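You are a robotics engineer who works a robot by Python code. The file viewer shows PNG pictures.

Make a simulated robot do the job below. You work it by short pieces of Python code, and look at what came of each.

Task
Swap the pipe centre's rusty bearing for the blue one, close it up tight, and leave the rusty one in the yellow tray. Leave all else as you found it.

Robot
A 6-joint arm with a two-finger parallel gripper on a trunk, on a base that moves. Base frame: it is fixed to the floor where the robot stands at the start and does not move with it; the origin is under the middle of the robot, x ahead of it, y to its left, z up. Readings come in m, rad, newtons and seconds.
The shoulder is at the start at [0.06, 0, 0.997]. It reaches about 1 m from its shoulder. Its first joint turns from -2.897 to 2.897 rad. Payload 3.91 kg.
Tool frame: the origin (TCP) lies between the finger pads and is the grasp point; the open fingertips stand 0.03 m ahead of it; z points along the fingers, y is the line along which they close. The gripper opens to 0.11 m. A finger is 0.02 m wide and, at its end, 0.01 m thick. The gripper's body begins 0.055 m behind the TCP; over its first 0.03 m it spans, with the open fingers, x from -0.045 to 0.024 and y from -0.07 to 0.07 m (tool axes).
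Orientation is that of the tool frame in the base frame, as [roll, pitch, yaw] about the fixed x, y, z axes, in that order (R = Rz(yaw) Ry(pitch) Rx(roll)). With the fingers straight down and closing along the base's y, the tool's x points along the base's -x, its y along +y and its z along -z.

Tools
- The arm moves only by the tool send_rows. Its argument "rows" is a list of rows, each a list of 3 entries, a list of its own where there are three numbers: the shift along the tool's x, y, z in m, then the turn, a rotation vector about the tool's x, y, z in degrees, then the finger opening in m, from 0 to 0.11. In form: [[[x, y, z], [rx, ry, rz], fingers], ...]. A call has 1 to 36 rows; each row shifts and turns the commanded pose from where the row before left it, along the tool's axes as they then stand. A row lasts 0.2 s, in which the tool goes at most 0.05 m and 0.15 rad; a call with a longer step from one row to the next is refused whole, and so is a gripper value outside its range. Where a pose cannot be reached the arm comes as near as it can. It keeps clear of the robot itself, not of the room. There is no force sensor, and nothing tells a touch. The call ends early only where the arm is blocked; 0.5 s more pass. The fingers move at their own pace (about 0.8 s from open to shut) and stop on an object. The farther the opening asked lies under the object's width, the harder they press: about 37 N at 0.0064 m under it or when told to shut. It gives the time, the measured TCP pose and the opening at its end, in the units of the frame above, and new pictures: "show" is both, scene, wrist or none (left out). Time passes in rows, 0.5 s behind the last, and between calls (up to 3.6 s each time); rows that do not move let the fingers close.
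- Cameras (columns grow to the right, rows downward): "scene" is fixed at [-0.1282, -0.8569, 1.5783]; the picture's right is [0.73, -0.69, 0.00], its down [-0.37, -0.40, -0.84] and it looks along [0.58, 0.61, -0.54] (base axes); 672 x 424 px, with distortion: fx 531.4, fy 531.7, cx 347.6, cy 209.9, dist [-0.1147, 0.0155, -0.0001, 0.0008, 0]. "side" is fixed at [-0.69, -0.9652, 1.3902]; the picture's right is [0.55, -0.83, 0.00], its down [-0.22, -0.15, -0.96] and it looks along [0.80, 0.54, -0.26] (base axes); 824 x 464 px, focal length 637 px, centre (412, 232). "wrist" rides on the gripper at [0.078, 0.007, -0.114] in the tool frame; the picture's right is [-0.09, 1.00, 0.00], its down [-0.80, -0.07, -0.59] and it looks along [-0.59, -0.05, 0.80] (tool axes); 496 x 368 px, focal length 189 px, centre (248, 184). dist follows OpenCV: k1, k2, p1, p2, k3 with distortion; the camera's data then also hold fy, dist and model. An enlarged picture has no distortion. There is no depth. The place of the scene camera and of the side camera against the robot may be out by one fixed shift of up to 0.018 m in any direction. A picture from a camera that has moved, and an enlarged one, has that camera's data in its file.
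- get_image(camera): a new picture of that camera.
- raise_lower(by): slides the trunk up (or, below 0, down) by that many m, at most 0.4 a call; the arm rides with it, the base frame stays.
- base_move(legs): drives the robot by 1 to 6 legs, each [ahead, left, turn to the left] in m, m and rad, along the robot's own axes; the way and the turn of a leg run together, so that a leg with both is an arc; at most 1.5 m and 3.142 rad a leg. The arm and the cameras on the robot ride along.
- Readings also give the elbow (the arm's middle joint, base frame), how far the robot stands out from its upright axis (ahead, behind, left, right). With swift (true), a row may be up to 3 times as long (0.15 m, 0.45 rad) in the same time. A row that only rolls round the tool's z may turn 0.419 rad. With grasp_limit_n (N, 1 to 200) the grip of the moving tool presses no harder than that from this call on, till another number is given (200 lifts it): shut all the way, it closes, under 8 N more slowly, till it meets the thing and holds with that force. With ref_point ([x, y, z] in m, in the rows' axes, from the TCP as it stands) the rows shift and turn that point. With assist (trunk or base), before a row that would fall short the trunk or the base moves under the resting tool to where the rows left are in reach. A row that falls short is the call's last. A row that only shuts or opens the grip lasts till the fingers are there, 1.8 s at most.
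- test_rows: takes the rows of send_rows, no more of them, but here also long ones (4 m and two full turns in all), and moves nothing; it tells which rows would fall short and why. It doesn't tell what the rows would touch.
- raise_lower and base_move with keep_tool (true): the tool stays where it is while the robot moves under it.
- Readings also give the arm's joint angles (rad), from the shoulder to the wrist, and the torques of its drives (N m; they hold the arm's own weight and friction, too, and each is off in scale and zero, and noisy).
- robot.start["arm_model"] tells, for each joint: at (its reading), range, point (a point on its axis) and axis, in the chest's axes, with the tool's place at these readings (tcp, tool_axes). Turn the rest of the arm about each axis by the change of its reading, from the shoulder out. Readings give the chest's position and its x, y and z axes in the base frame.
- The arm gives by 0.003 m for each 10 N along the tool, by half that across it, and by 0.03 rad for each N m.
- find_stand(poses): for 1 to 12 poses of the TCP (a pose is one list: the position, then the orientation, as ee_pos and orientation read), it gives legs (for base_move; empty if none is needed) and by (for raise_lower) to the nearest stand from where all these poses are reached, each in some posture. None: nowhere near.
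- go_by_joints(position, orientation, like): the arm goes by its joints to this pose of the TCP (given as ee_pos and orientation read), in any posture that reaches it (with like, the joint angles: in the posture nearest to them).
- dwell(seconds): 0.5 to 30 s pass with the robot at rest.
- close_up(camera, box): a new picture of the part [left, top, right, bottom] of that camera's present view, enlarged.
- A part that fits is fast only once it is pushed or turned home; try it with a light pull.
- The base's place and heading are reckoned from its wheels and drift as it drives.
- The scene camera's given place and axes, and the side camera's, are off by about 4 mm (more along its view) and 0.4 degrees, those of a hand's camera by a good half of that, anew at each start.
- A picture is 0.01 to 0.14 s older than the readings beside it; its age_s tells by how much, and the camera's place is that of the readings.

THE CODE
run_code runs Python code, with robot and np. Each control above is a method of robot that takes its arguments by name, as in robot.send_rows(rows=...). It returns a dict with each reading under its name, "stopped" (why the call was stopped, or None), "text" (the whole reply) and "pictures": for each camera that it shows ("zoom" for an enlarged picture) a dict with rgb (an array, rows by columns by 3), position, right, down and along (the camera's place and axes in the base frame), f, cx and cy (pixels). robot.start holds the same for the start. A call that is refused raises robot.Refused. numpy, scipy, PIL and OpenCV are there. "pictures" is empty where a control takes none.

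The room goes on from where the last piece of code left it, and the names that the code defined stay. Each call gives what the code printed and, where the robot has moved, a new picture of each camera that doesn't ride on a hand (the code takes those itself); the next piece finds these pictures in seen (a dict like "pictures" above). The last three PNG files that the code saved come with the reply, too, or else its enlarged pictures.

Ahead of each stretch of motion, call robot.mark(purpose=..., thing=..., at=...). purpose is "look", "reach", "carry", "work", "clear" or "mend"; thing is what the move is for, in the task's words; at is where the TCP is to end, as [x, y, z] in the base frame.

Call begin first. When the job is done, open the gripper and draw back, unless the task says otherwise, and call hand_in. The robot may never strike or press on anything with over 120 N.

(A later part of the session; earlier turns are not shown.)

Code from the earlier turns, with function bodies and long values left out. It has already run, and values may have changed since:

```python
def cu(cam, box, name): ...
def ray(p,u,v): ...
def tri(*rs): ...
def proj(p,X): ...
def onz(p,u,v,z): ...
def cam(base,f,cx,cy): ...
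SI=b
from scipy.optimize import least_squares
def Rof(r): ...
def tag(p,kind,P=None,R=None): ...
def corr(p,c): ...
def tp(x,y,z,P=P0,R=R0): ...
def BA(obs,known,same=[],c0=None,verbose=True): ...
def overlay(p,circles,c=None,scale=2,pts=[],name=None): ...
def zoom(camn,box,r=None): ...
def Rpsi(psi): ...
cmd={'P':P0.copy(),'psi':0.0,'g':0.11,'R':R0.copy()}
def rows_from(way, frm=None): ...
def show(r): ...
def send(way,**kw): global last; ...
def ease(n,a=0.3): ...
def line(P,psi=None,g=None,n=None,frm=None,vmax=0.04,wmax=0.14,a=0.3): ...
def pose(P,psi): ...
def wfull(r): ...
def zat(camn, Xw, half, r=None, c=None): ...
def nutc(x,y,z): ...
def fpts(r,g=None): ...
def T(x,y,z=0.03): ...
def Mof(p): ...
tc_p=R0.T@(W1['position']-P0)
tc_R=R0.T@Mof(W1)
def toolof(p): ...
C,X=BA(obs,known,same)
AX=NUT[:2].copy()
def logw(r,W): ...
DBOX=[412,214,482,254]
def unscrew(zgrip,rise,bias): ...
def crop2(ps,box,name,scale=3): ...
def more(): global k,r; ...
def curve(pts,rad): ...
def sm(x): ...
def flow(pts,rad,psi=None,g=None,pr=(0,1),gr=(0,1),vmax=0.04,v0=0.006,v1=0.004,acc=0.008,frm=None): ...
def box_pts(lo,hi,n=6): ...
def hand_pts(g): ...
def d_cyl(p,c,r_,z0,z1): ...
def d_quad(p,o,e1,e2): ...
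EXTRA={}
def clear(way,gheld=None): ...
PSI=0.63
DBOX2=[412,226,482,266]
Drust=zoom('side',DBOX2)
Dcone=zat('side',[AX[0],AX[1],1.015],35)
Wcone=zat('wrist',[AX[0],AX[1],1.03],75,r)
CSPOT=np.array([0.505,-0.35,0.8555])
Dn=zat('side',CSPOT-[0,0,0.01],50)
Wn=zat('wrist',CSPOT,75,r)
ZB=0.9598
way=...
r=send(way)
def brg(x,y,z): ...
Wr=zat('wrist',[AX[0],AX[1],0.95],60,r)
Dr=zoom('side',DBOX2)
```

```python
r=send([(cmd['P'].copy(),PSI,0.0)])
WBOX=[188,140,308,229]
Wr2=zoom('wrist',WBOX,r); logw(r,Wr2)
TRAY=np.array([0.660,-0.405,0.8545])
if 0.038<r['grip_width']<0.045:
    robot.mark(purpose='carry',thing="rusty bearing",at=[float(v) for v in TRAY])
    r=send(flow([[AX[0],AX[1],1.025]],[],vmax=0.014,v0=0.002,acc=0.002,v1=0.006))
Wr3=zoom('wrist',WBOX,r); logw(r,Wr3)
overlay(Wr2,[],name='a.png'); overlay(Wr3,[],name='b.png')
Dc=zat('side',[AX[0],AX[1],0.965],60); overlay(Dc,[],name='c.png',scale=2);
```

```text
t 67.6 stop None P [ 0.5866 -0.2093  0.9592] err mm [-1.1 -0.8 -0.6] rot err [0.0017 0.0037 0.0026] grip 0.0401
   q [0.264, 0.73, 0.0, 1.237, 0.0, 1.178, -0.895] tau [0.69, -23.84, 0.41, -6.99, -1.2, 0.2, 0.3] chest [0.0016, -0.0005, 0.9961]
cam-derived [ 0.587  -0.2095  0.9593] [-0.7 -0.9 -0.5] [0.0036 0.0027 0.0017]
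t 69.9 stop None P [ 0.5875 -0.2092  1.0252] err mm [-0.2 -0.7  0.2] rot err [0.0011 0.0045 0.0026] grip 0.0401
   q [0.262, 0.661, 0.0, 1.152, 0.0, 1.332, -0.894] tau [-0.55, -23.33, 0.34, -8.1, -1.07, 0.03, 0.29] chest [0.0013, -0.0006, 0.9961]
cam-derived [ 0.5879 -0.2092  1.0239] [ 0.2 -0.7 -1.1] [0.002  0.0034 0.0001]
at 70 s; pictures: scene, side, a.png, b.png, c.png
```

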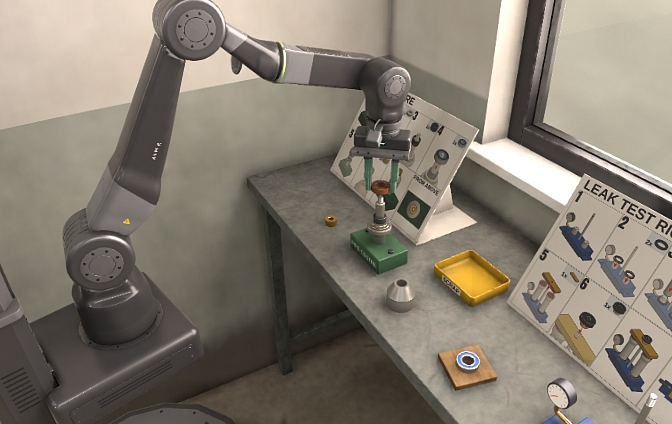

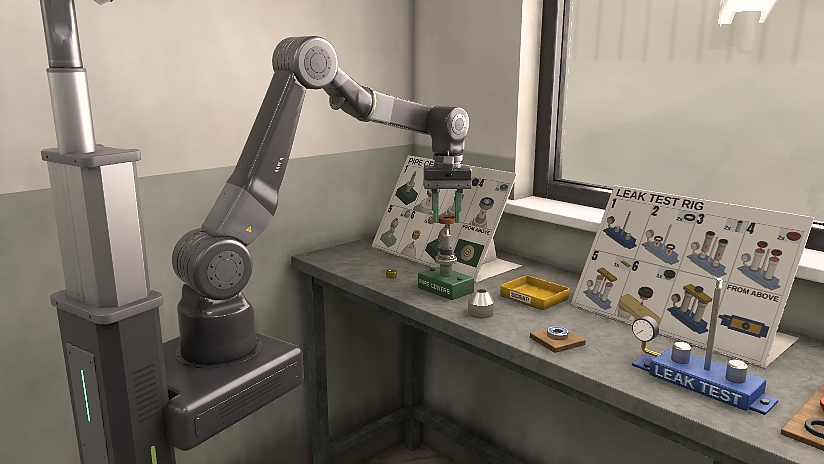

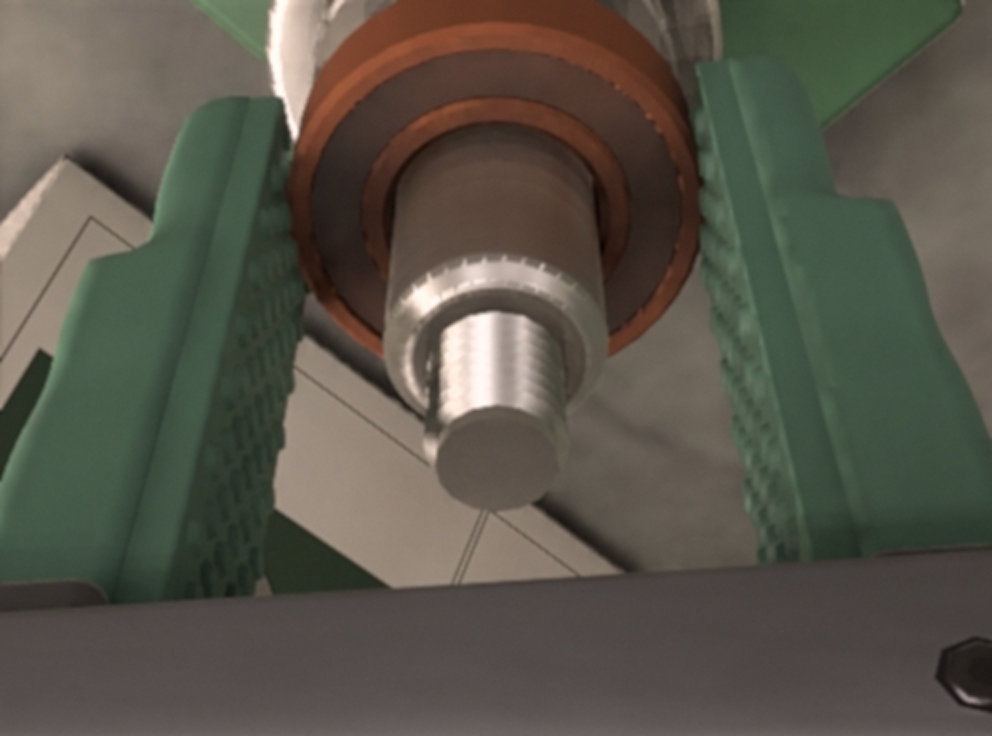

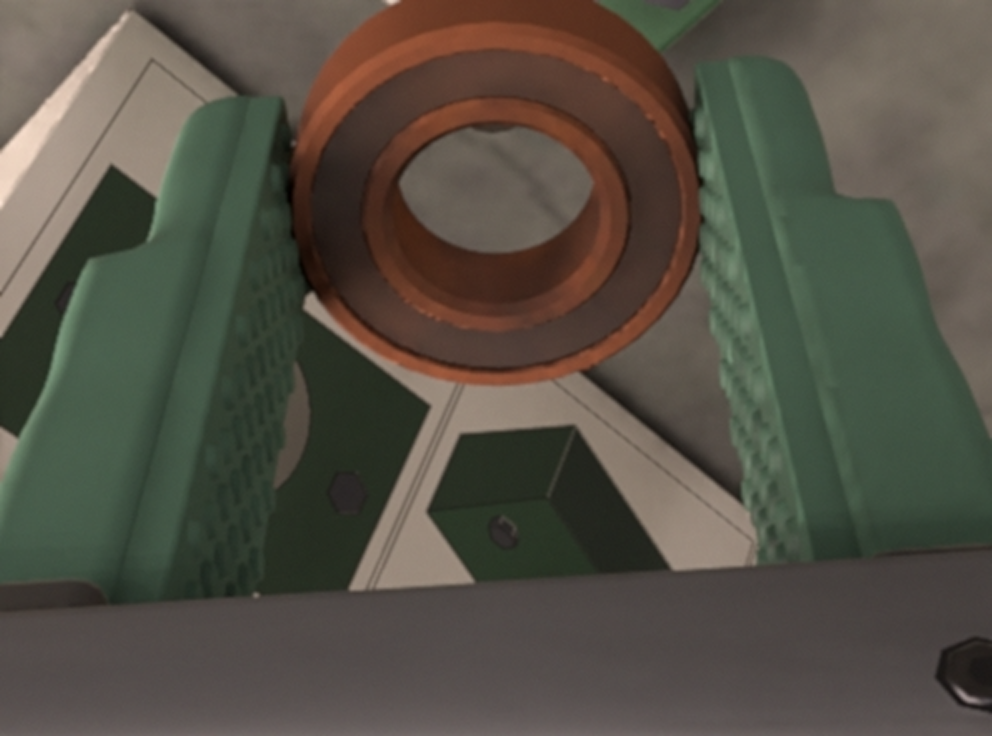

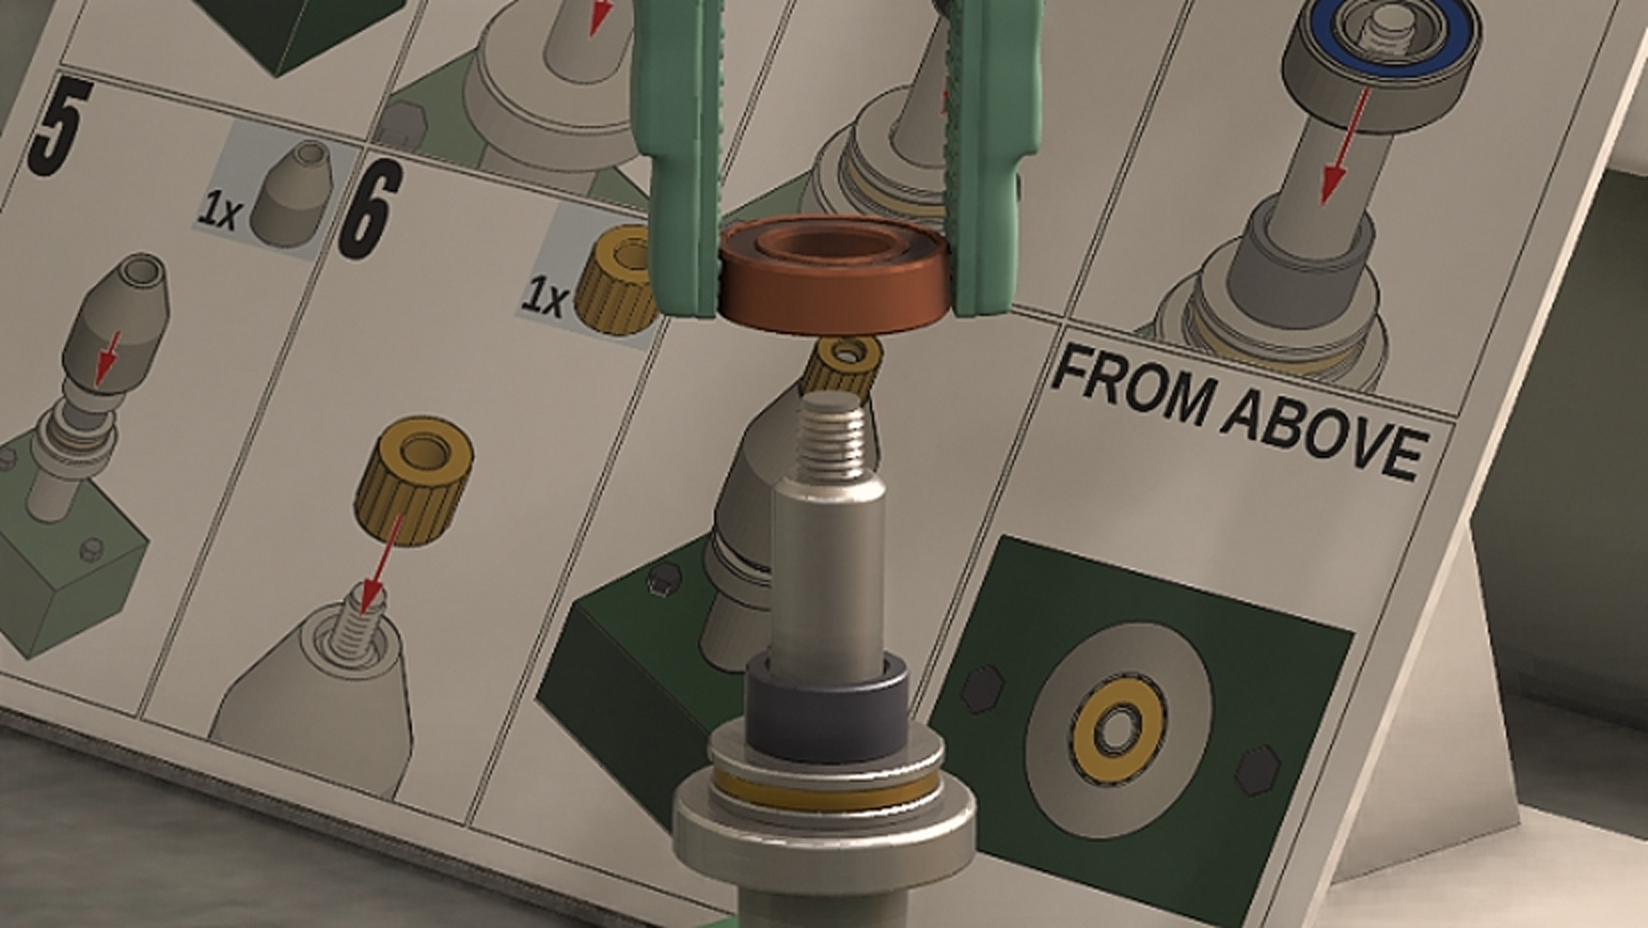

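```python
SBOX=[352,172,409,208]; DBOX3=[412,205,482,245]
Sref_r=zoom('scene',SBOX); Dref_r=zoom('side',DBOX3)
WBOX2=[198,115,298,189]; Wref_r=zoom('wrist',WBOX2,r)
way=flow([[TRAY[0],TRAY[1],1.025],TRAY],[(0.13,0.12)],v1=0.002)
clear(way,0.04); t_=robot.test_rows(rows=rows_from(way))['text']; print(t_)
if 'every row' in t_:
    r=send(way)
    St=zat('scene',TRAY-[0,0,0.02],56); overlay(St,brg(TRAY[0],TRAY[1],0.835),name='a.png',scale=2)
    Wt=wfull(r); logw(r,Wt); overlay(Wt,[],name='b.png',scale=2)
```

```text
14 rows {('body', 'board2'): 0.039, ('fing', 'stud'): 0.016, ('fing', 'cone'): 0.05}
every row is in reach
t 72.9 stop None P [ 0.661  -0.4048  0.8545] err mm [1.  0.2 0. ] rot err [-0.0036  0.0023  0.0026] grip 0.0401
   q [0.503, 1.199, 0.0, 0.625, -0.002, 1.316, -1.133] tau [-0.19, -31.17, 0.08, -8.4, -0.9, 0.05, 0.19] chest [0.0014, -0.0011, 0.9965]
cam-derived [ 0.6606 -0.4044  0.8549] [0.6 0.6 0.4] [-0.0028 -0.0013  0.0001]
at 73 s; pictures: scene, side, a.png, b.png
```

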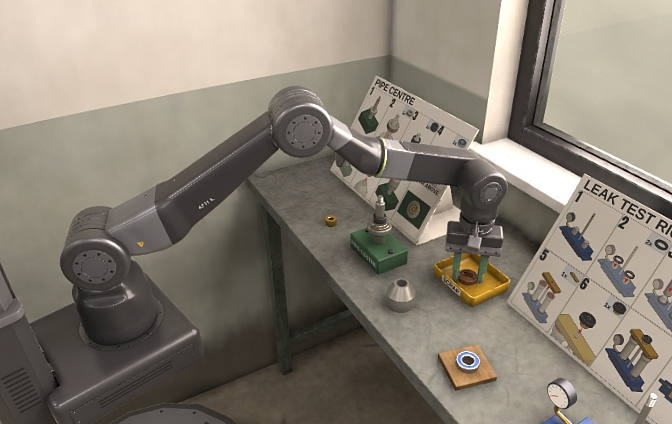

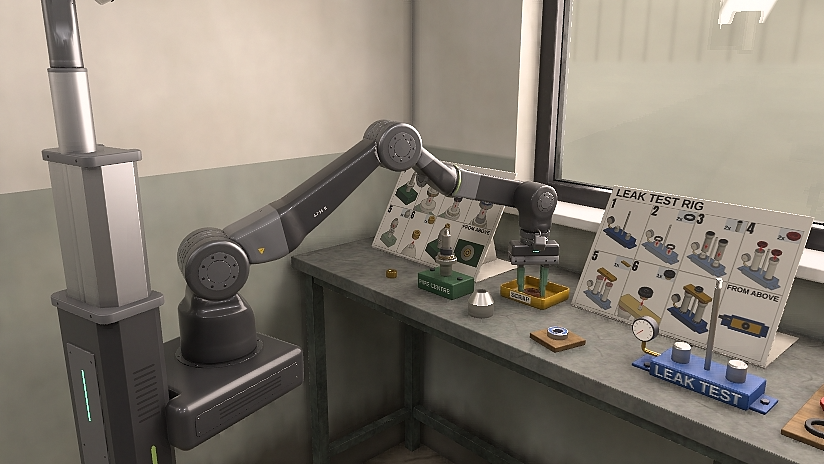

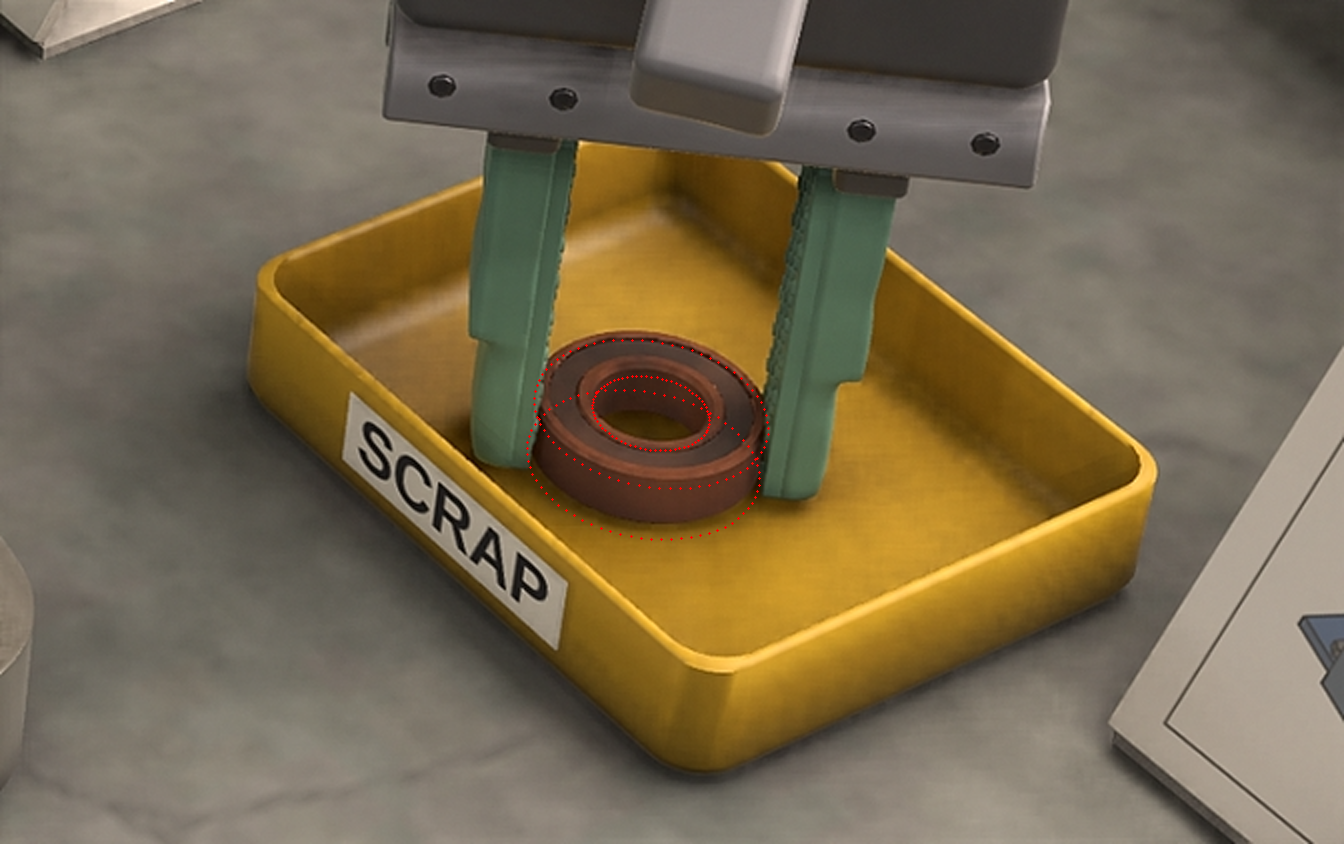

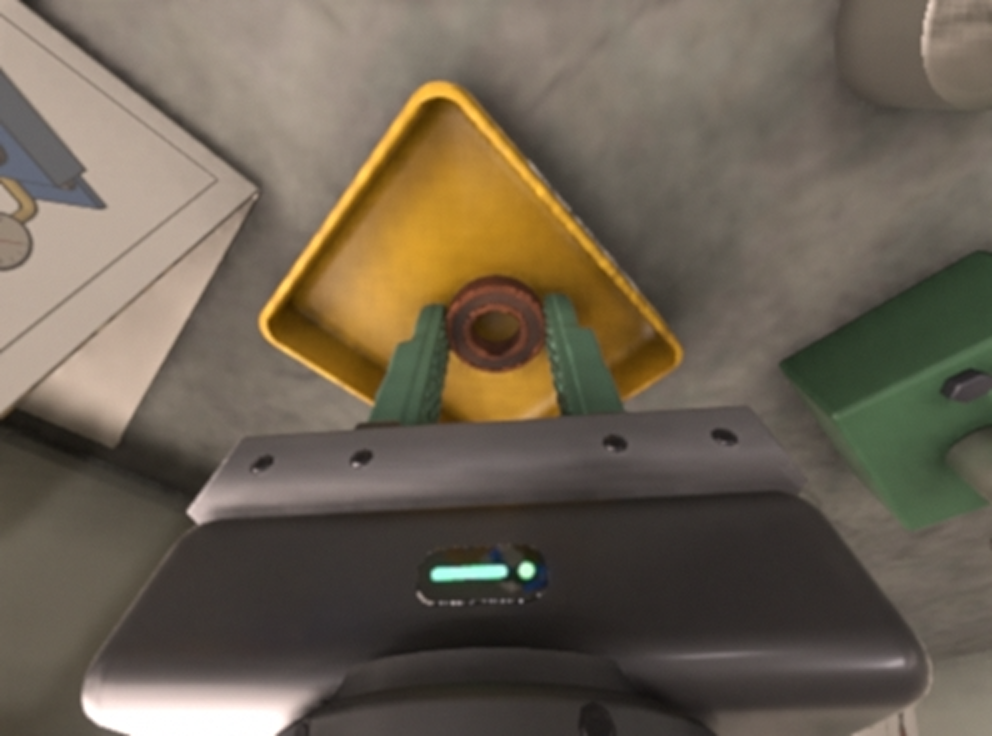

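```python
BLUE=X['blue'].copy()
gauge=onz(corr(tag(cam(SI,637,412,232),'side'),C),644,329,0.90); print('gauge approx',gauge)
Pd=TRAY-[0,0,0.0015]
r=send([(Pd,PSI,0.0)])
robot.mark(purpose='clear',thing="rusty bearing",at=[float(TRAY[0]),float(TRAY[1]),0.90])
r=send([(Pd,PSI,0.052)])
way=flow([[TRAY[0],TRAY[1],0.935],[BLUE[0],BLUE[1],0.935],[BLUE[0],BLUE[1],0.885]],[(0.045,0.07),(0.08,0.04)],g=0.058,gr=(0.3,0.7))
clear(way); t_=robot.test_rows(rows=rows_from(way))['text']; print(t_)
robot.mark(purpose='reach',thing="blue bearing",at=[float(BLUE[0]),float(BLUE[1]),0.8615])
if 'every row' in t_:
    r=send(way)
    Wb=zat('wrist',BLUE,50,r); logw(r,Wb); overlay(Wb,brg(*BLUE),name='a.png',scale=2)
    Db=zat('side',BLUE+[0,0,0.015],40); overlay(Db,brg(*BLUE),name='b.png',scale=2,pts=fpts(r))
    Sb=zat('scene',BLUE+[0,0,0.015],40); overlay(Sb,brg(*BLUE),name='c.png',scale=2,pts=fpts(r))
```

```text
gauge approx [ 0.4344 -0.7205  0.9   ]
t 73.1 stop None P [ 0.6611 -0.4047  0.8545] err mm [1.1 0.3 1.5] rot err [-0.0036  0.0023  0.0026] grip 0.0401
   q [0.503, 1.199, 0.0, 0.623, -0.002, 1.316, -1.133] tau [0.86, -29.17, 0.17, -7.97, -0.84, -0.24, 0.23] chest [0.0013, -0.001, 0.9966]
t 73.9 stop None P [ 0.6626 -0.4048  0.8544] err mm [2.6 0.2 1.4] rot err [-0.002   0.0035  0.0026] grip 0.052
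   q [0.503, 1.203, 0.0, 0.618, -0.002, 1.319, -1.134] tau [0.6, -30.75, 0.08, -7.4, -0.85, -0.06, 0.21] chest [0.0013, -0.001, 0.9965]
14 rows {('body', 'board2'): 0.041}
every row is in reach
t 77.8 stop None P [ 0.4636 -0.5505  0.8838] err mm [ 0.5 -2.5 -1.2] rot err [-0.0009 -0.0031  0.0006] grip 0.0573
   q [0.845, 1.058, 0.0, 0.829, 0.003, 1.251, -1.478] tau [0.33, -29.37, 0.21, -8.15, -1.0, -0.01, 0.27] chest [0.0013, -0.0016, 0.9958]
cam-derived [ 0.4632 -0.551   0.884 ] [ 0.1 -2.9 -1. ] [-0.0001 -0.0034  0.0017]
at 78 s; pictures: scene, side, a.png, b.png, c.png
```

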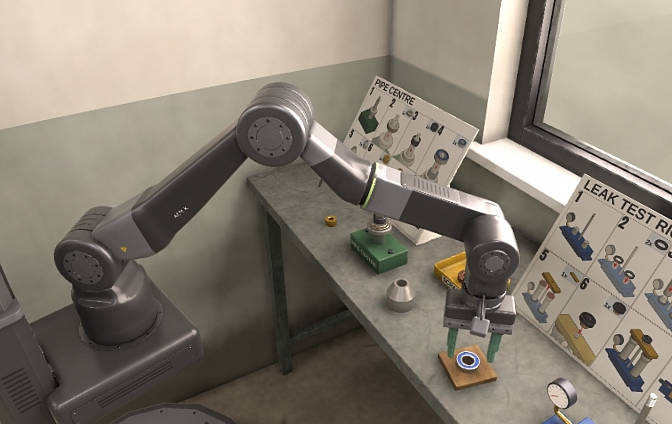

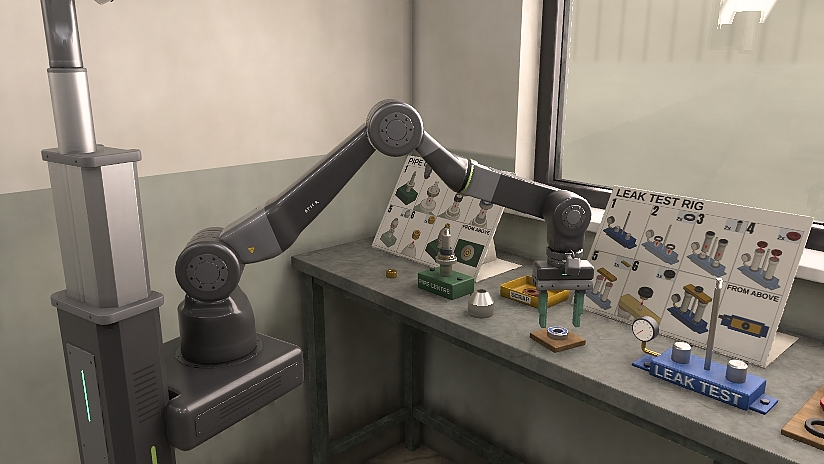

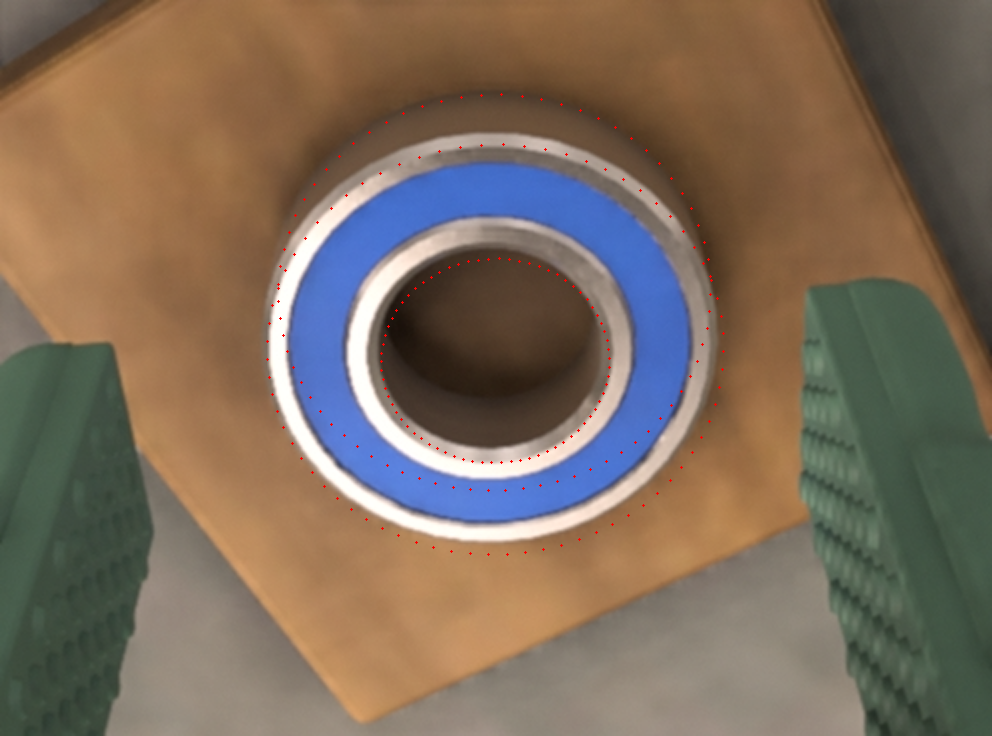

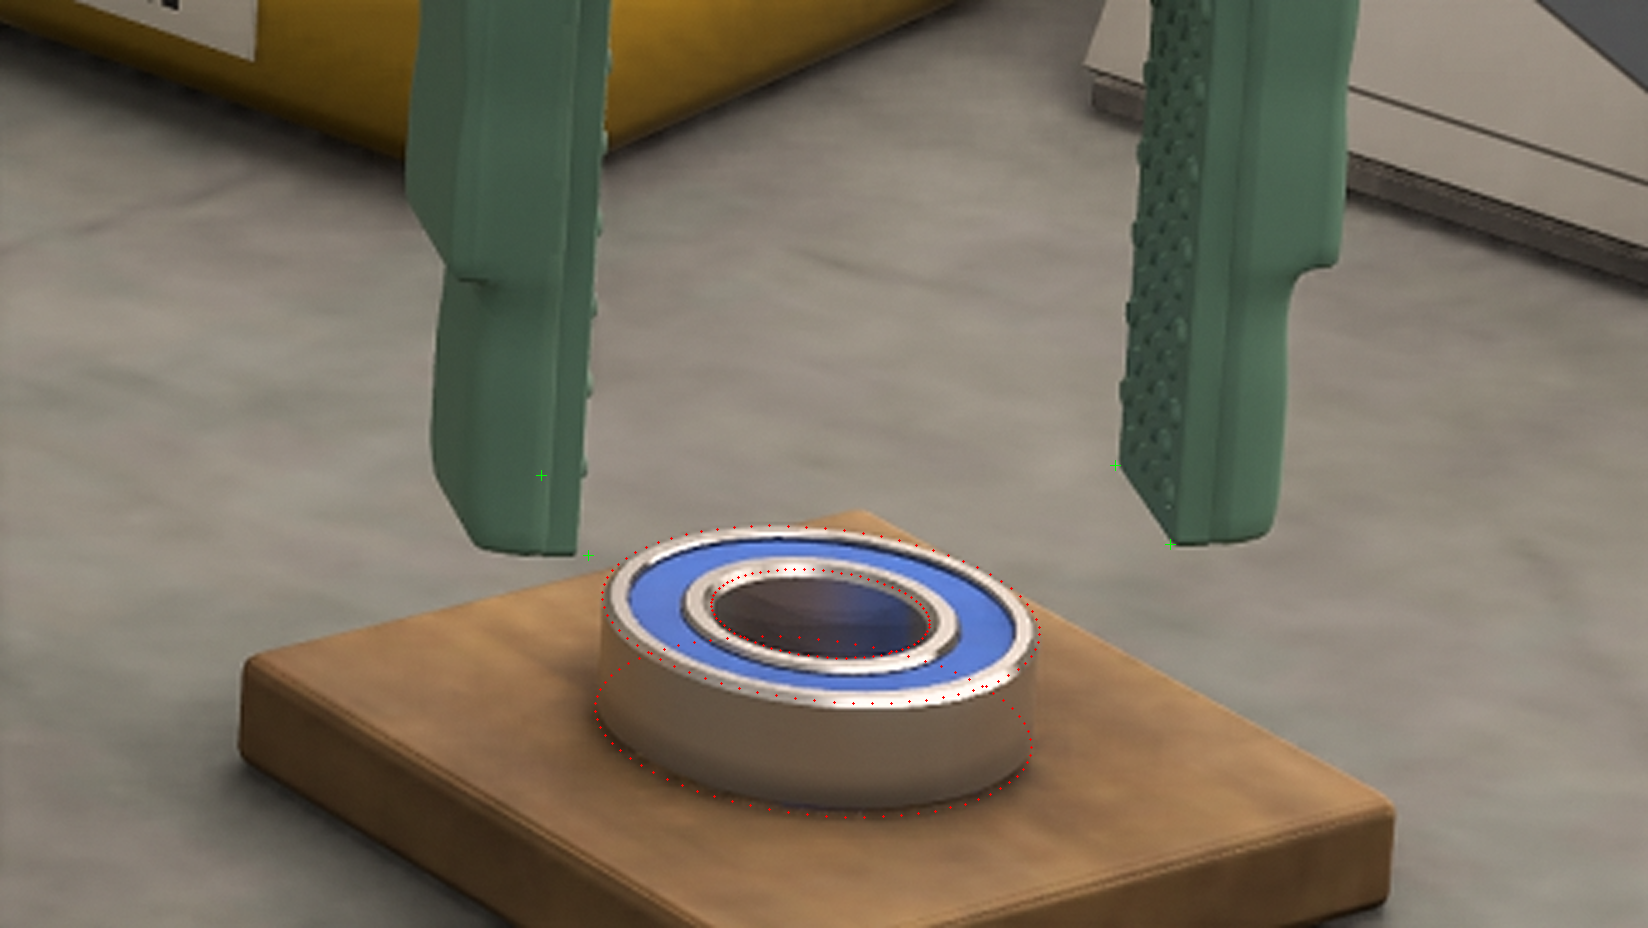

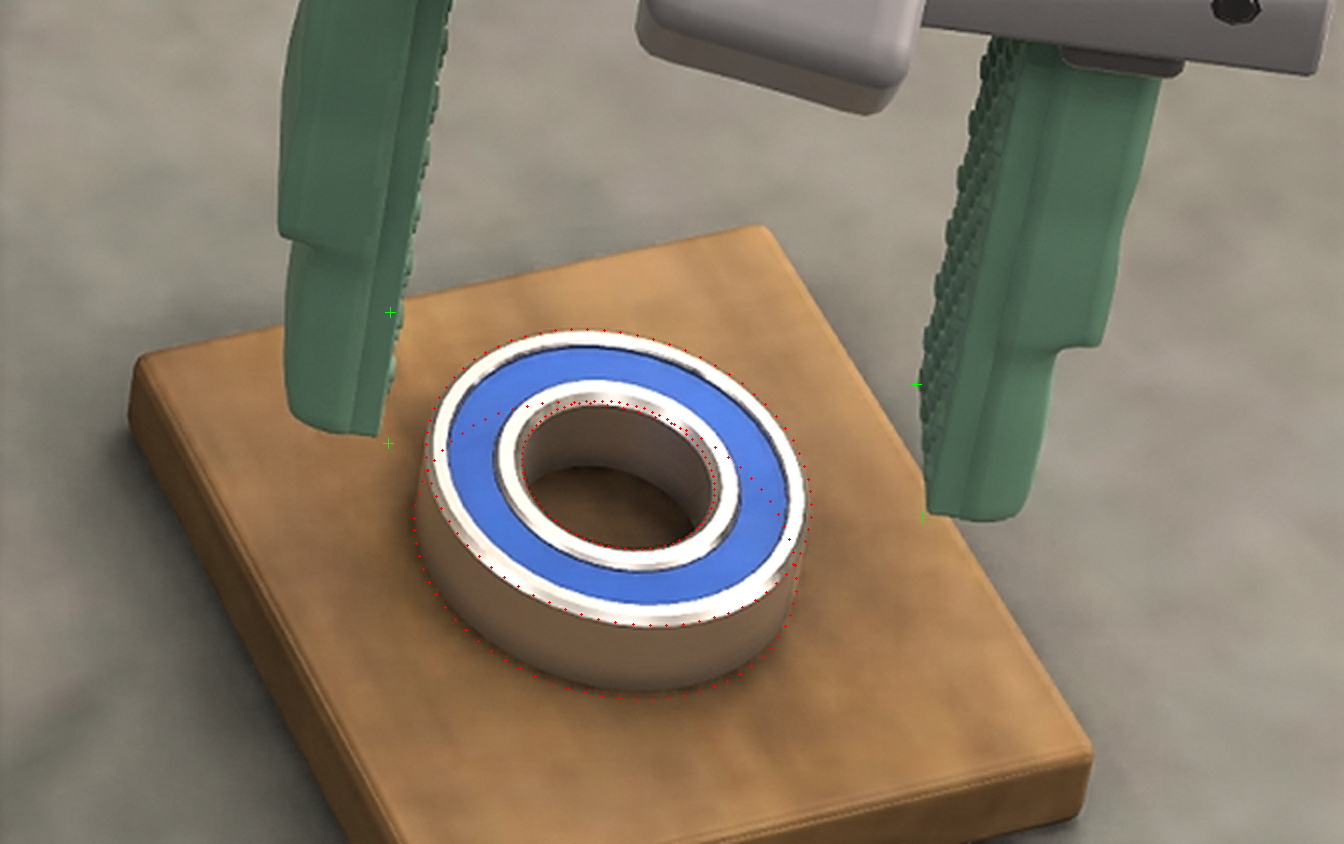

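```python
def toolcam(p):
    q=dict(p); q['position']=tc_p.copy(); q['right'],q['down'],q['along']=tc_R.T; return corr(q,C)
def ext(q,c,r_):
    t=np.linspace(0,2*np.pi,361); U=np.array([proj(q,[c[0]+r_*np.cos(a_),c[1]+r_*np.sin(a_),c[2]]) for a_ in t])
    return np.array([U[:,0].min(),U[:,0].max(),U[:,1].min(),U[:,1].max()])
def fit_ext(p,e,z=None,r_=None,scale=2):
    q=toolcam(p); e=np.array(e,float)/scale
    if z is not None:
        s=least_squares(lambda x:ext(q,[x[0],x[1],z],x[2])-e,[0,0,0.015],x_scale=1e-3,diff_step=None); return np.r_[s.x[:2],z],s.x[2],s.fun
    s=least_squares(lambda x:ext(q,x,r_)-e,[0,0,0.03],x_scale=1e-3); return s.x,r_,s.fun
o1=fit_ext(Wr3,[313,680,49,368],z=0.0193); o2=fit_ext(Wr3,[365,629,97,331],z=0.0193); print(o1,o2,sep='\n')
print(fit_ext(Wb,[289,691,162,521],r_=o1[1]),fit_ext(Wb,[346,634,216,479],r_=o2[1]),sep='\n')
print(fit_ext(Wb,[289,691,162,521],z=0.0418),fit_ext(Wb,[346,634,216,479],z=0.0418),sep='\n')
print('stud in Wr2',fit_ext(Wr2,[437,559,407,510],z=0.9598-0.9773))
```

```text
(array([-0.0005,  0.0001,  0.0193]), np.float64(0.018180232946431132), array([-0.3755,  0.3754,  0.4077, -0.4688]))
(array([-0.0005,  0.0001,  0.0193]), np.float64(0.013211643090063637), array([-0.8643,  0.8641,  0.9567, -1.0589]))
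(array([0.0004, 0.0022, 0.0402]), np.float64(0.018180232946431132), array([ 0.4242, -0.4236, -0.4421,  0.5018]))
(array([0.0001, 0.0022, 0.0406]), np.float64(0.013211643090063637), array([-0.4532,  0.4528,  0.4809, -0.5271]))
(array([-0.0004,  0.0021,  0.0418]), np.float64(0.018371421780737494), array([ 0.4242, -0.4236, -0.4421,  0.5018]))
(array([-0.0005,  0.0021,  0.0418]), np.float64(0.013315356905137207), array([-0.4532,  0.4528,  0.4809, -0.5271]))
stud in Wr2 (array([-0.0006,  0.0003, -0.0175]), np.float64(0.005061468755236672), array([-1.1252,  1.1246,  1.4307, -1.5011]))
at 78 s; pictures: none, as the robot has not moved
```

```python
Pb=cmd['P']+Rpsi(PSI)@np.array([0.0002,0.0015,0.0218])
r=send(line(Pb,g=0.054,n=4)+[(Pb,PSI,0.0)])
Wb2=zoom('wrist',WBOX,r); logw(r,Wb2); overlay(Wb2,[],name='a.png')
Db=zat('side',BLUE+[0,0,0.005],40); overlay(Db,brg(*BLUE),name='b.png',scale=2);
```

```text
t 80.1 stop None P [ 0.4622 -0.5489  0.8634] err mm [ 0.2 -2.   0.2] rot err [0.0049 0.0011 0.0006] grip 0.0408
   q [0.843, 1.08, 0.0, 0.848, 0.003, 1.216, -1.477] tau [0.24, -29.92, 0.44, -6.97, -0.87, 0.0, 0.24] chest [0.0013, -0.0016, 0.9958]
cam-derived [ 0.463  -0.5482  0.8632] [ 1.  -1.2  0. ] [ 0.0071 -0.0006  0.0015]
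at 80 s; pictures: scene, side, a.png, b.png
```

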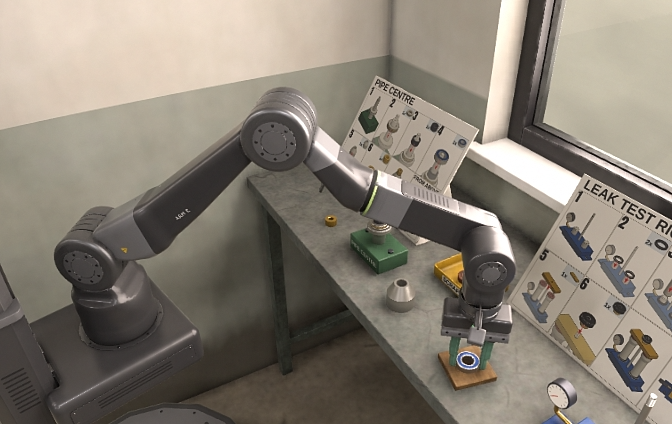

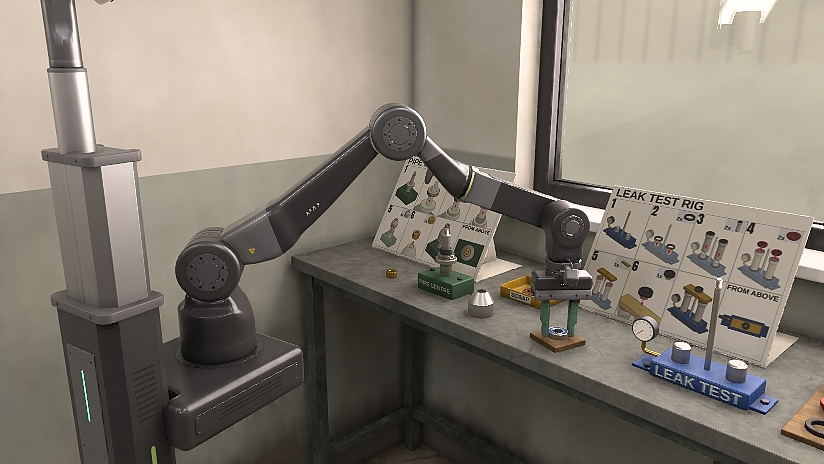

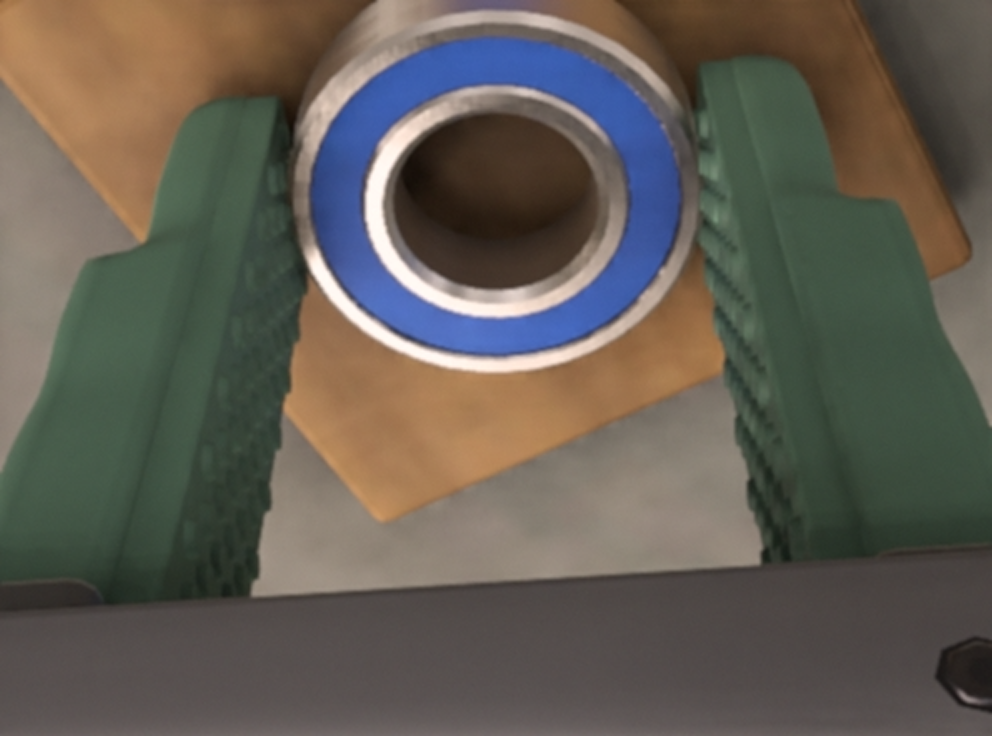

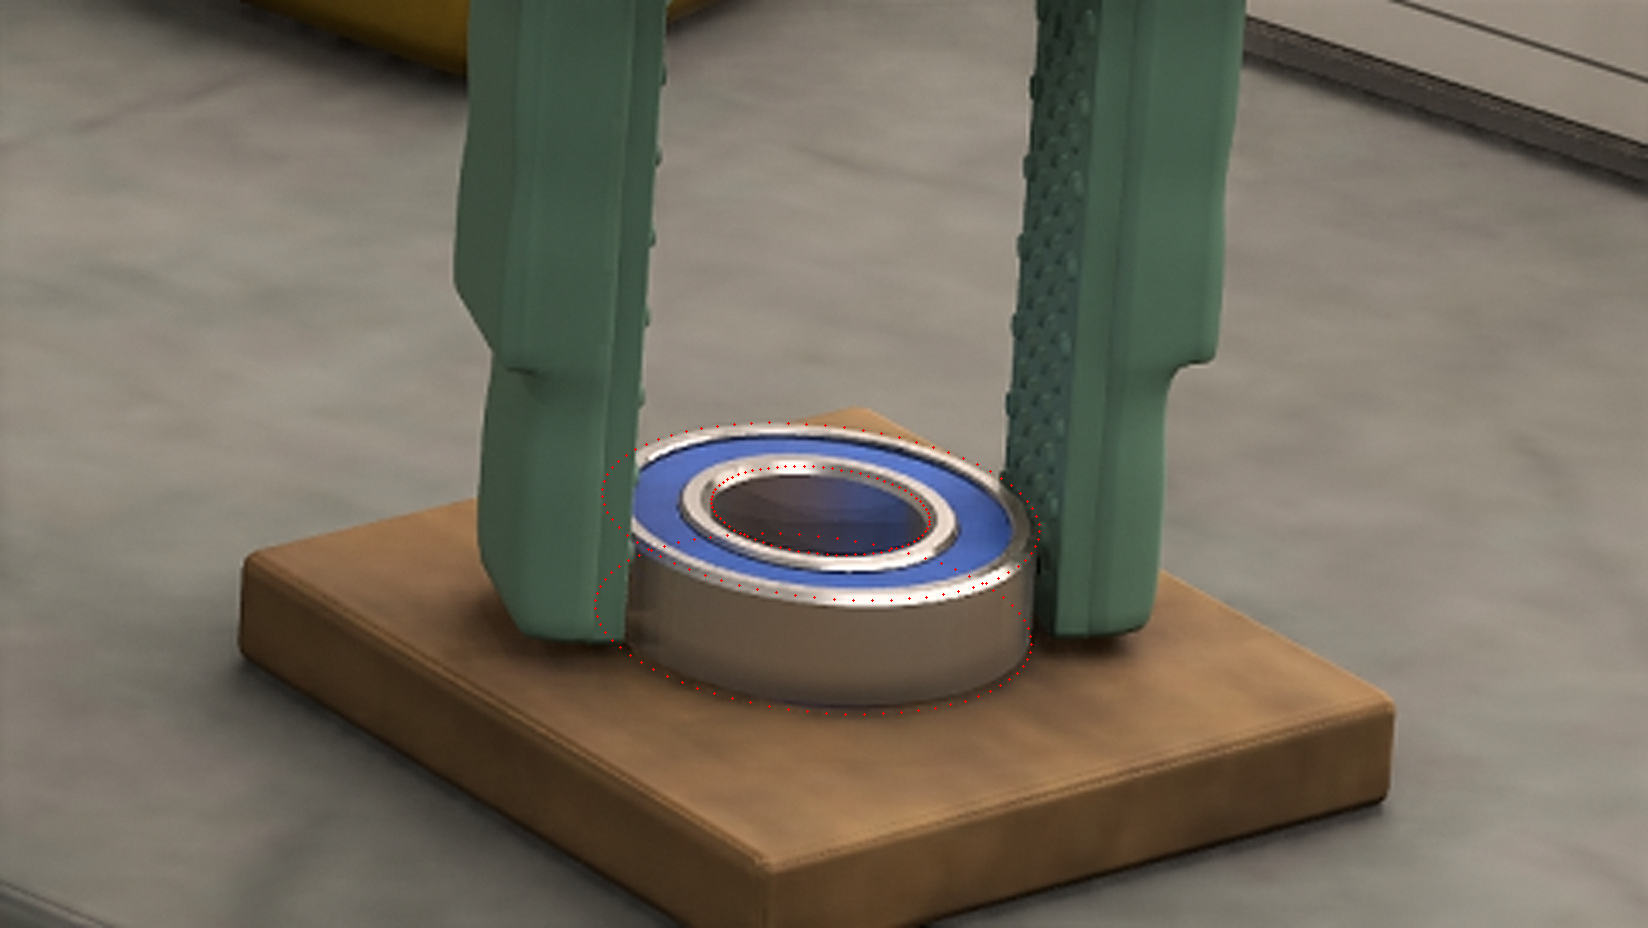

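```python
print(fit_ext(Wb2,[311,682,36,355],r_=0.0183),fit_ext(Wb2,[364,628,85,318],r_=0.01325),sep='\n')
off=Rpsi(PSI)@np.array([-0.0007,0,0]); 
A2=AX+off[:2]
way=flow([[Pb[0],Pb[1],1.055],[A2[0],A2[1],1.055],[A2[0],A2[1],1.001]],[(0.15,0.17),(0.07,0.032)],v1=0.002,acc=0.006)
clear(way,0.041); print([np.round(w[0],3).tolist() for w in way[-7:]])
robot.mark(purpose='carry',thing="blue bearing",at=[float(A2[0]),float(A2[1]),0.9605])
r=send(way)
Wb3=zoom('wrist',WBOX2,r); logw(r,Wb3); overlay(Wb3,[],name='a.png')
Db3=zoom('side',DBOX); overlay(Db3,brg(AX[0],AX[1],0.981),name='b.png')
Sb3=zoom('scene',[352,180,409,216]); overlay(Sb3,brg(AX[0],AX[1],0.981),name='c.png');
```

```text
(array([0.0003, 0.0001, 0.0204]), 0.0183, array([ 0.2719, -0.2718, -0.2935,  0.3377]))
(array([-0.0001,  0.    ,  0.021 ]), 0.01325, array([-0.587 ,  0.5869,  0.6463, -0.7151]))
21 rows {('fing', 'stud'): 0.01, ('fing', 'cone'): 0.026}
[[0.574, -0.247, 1.053], [0.581, -0.226, 1.048], [0.587, -0.212, 1.037], [0.588, -0.208, 1.023], [0.588, -0.208, 1.012], [0.588, -0.208, 1.005], [0.588, -0.208, 1.001]]
t 84.8 stop None P [ 0.5882 -0.2085  1.0016] err mm [-0.1 -0.4  0.6] rot err [0.0021 0.0015 0.0006] grip 0.0408
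   q [0.264, 0.686, 0.0, 1.18, 0.002, 1.274, -0.895] tau [0.18, -23.57, 0.11, -7.35, -1.08, 0.0, 0.32] chest [0.0005, -0.0008, 0.9961]
cam-derived [ 0.5889 -0.2096  1.0017] [ 0.6 -1.5  0.7] [ 0.0031 -0.0008  0.0002]
at 85 s; pictures: scene, side, a.png, b.png, c.png
```

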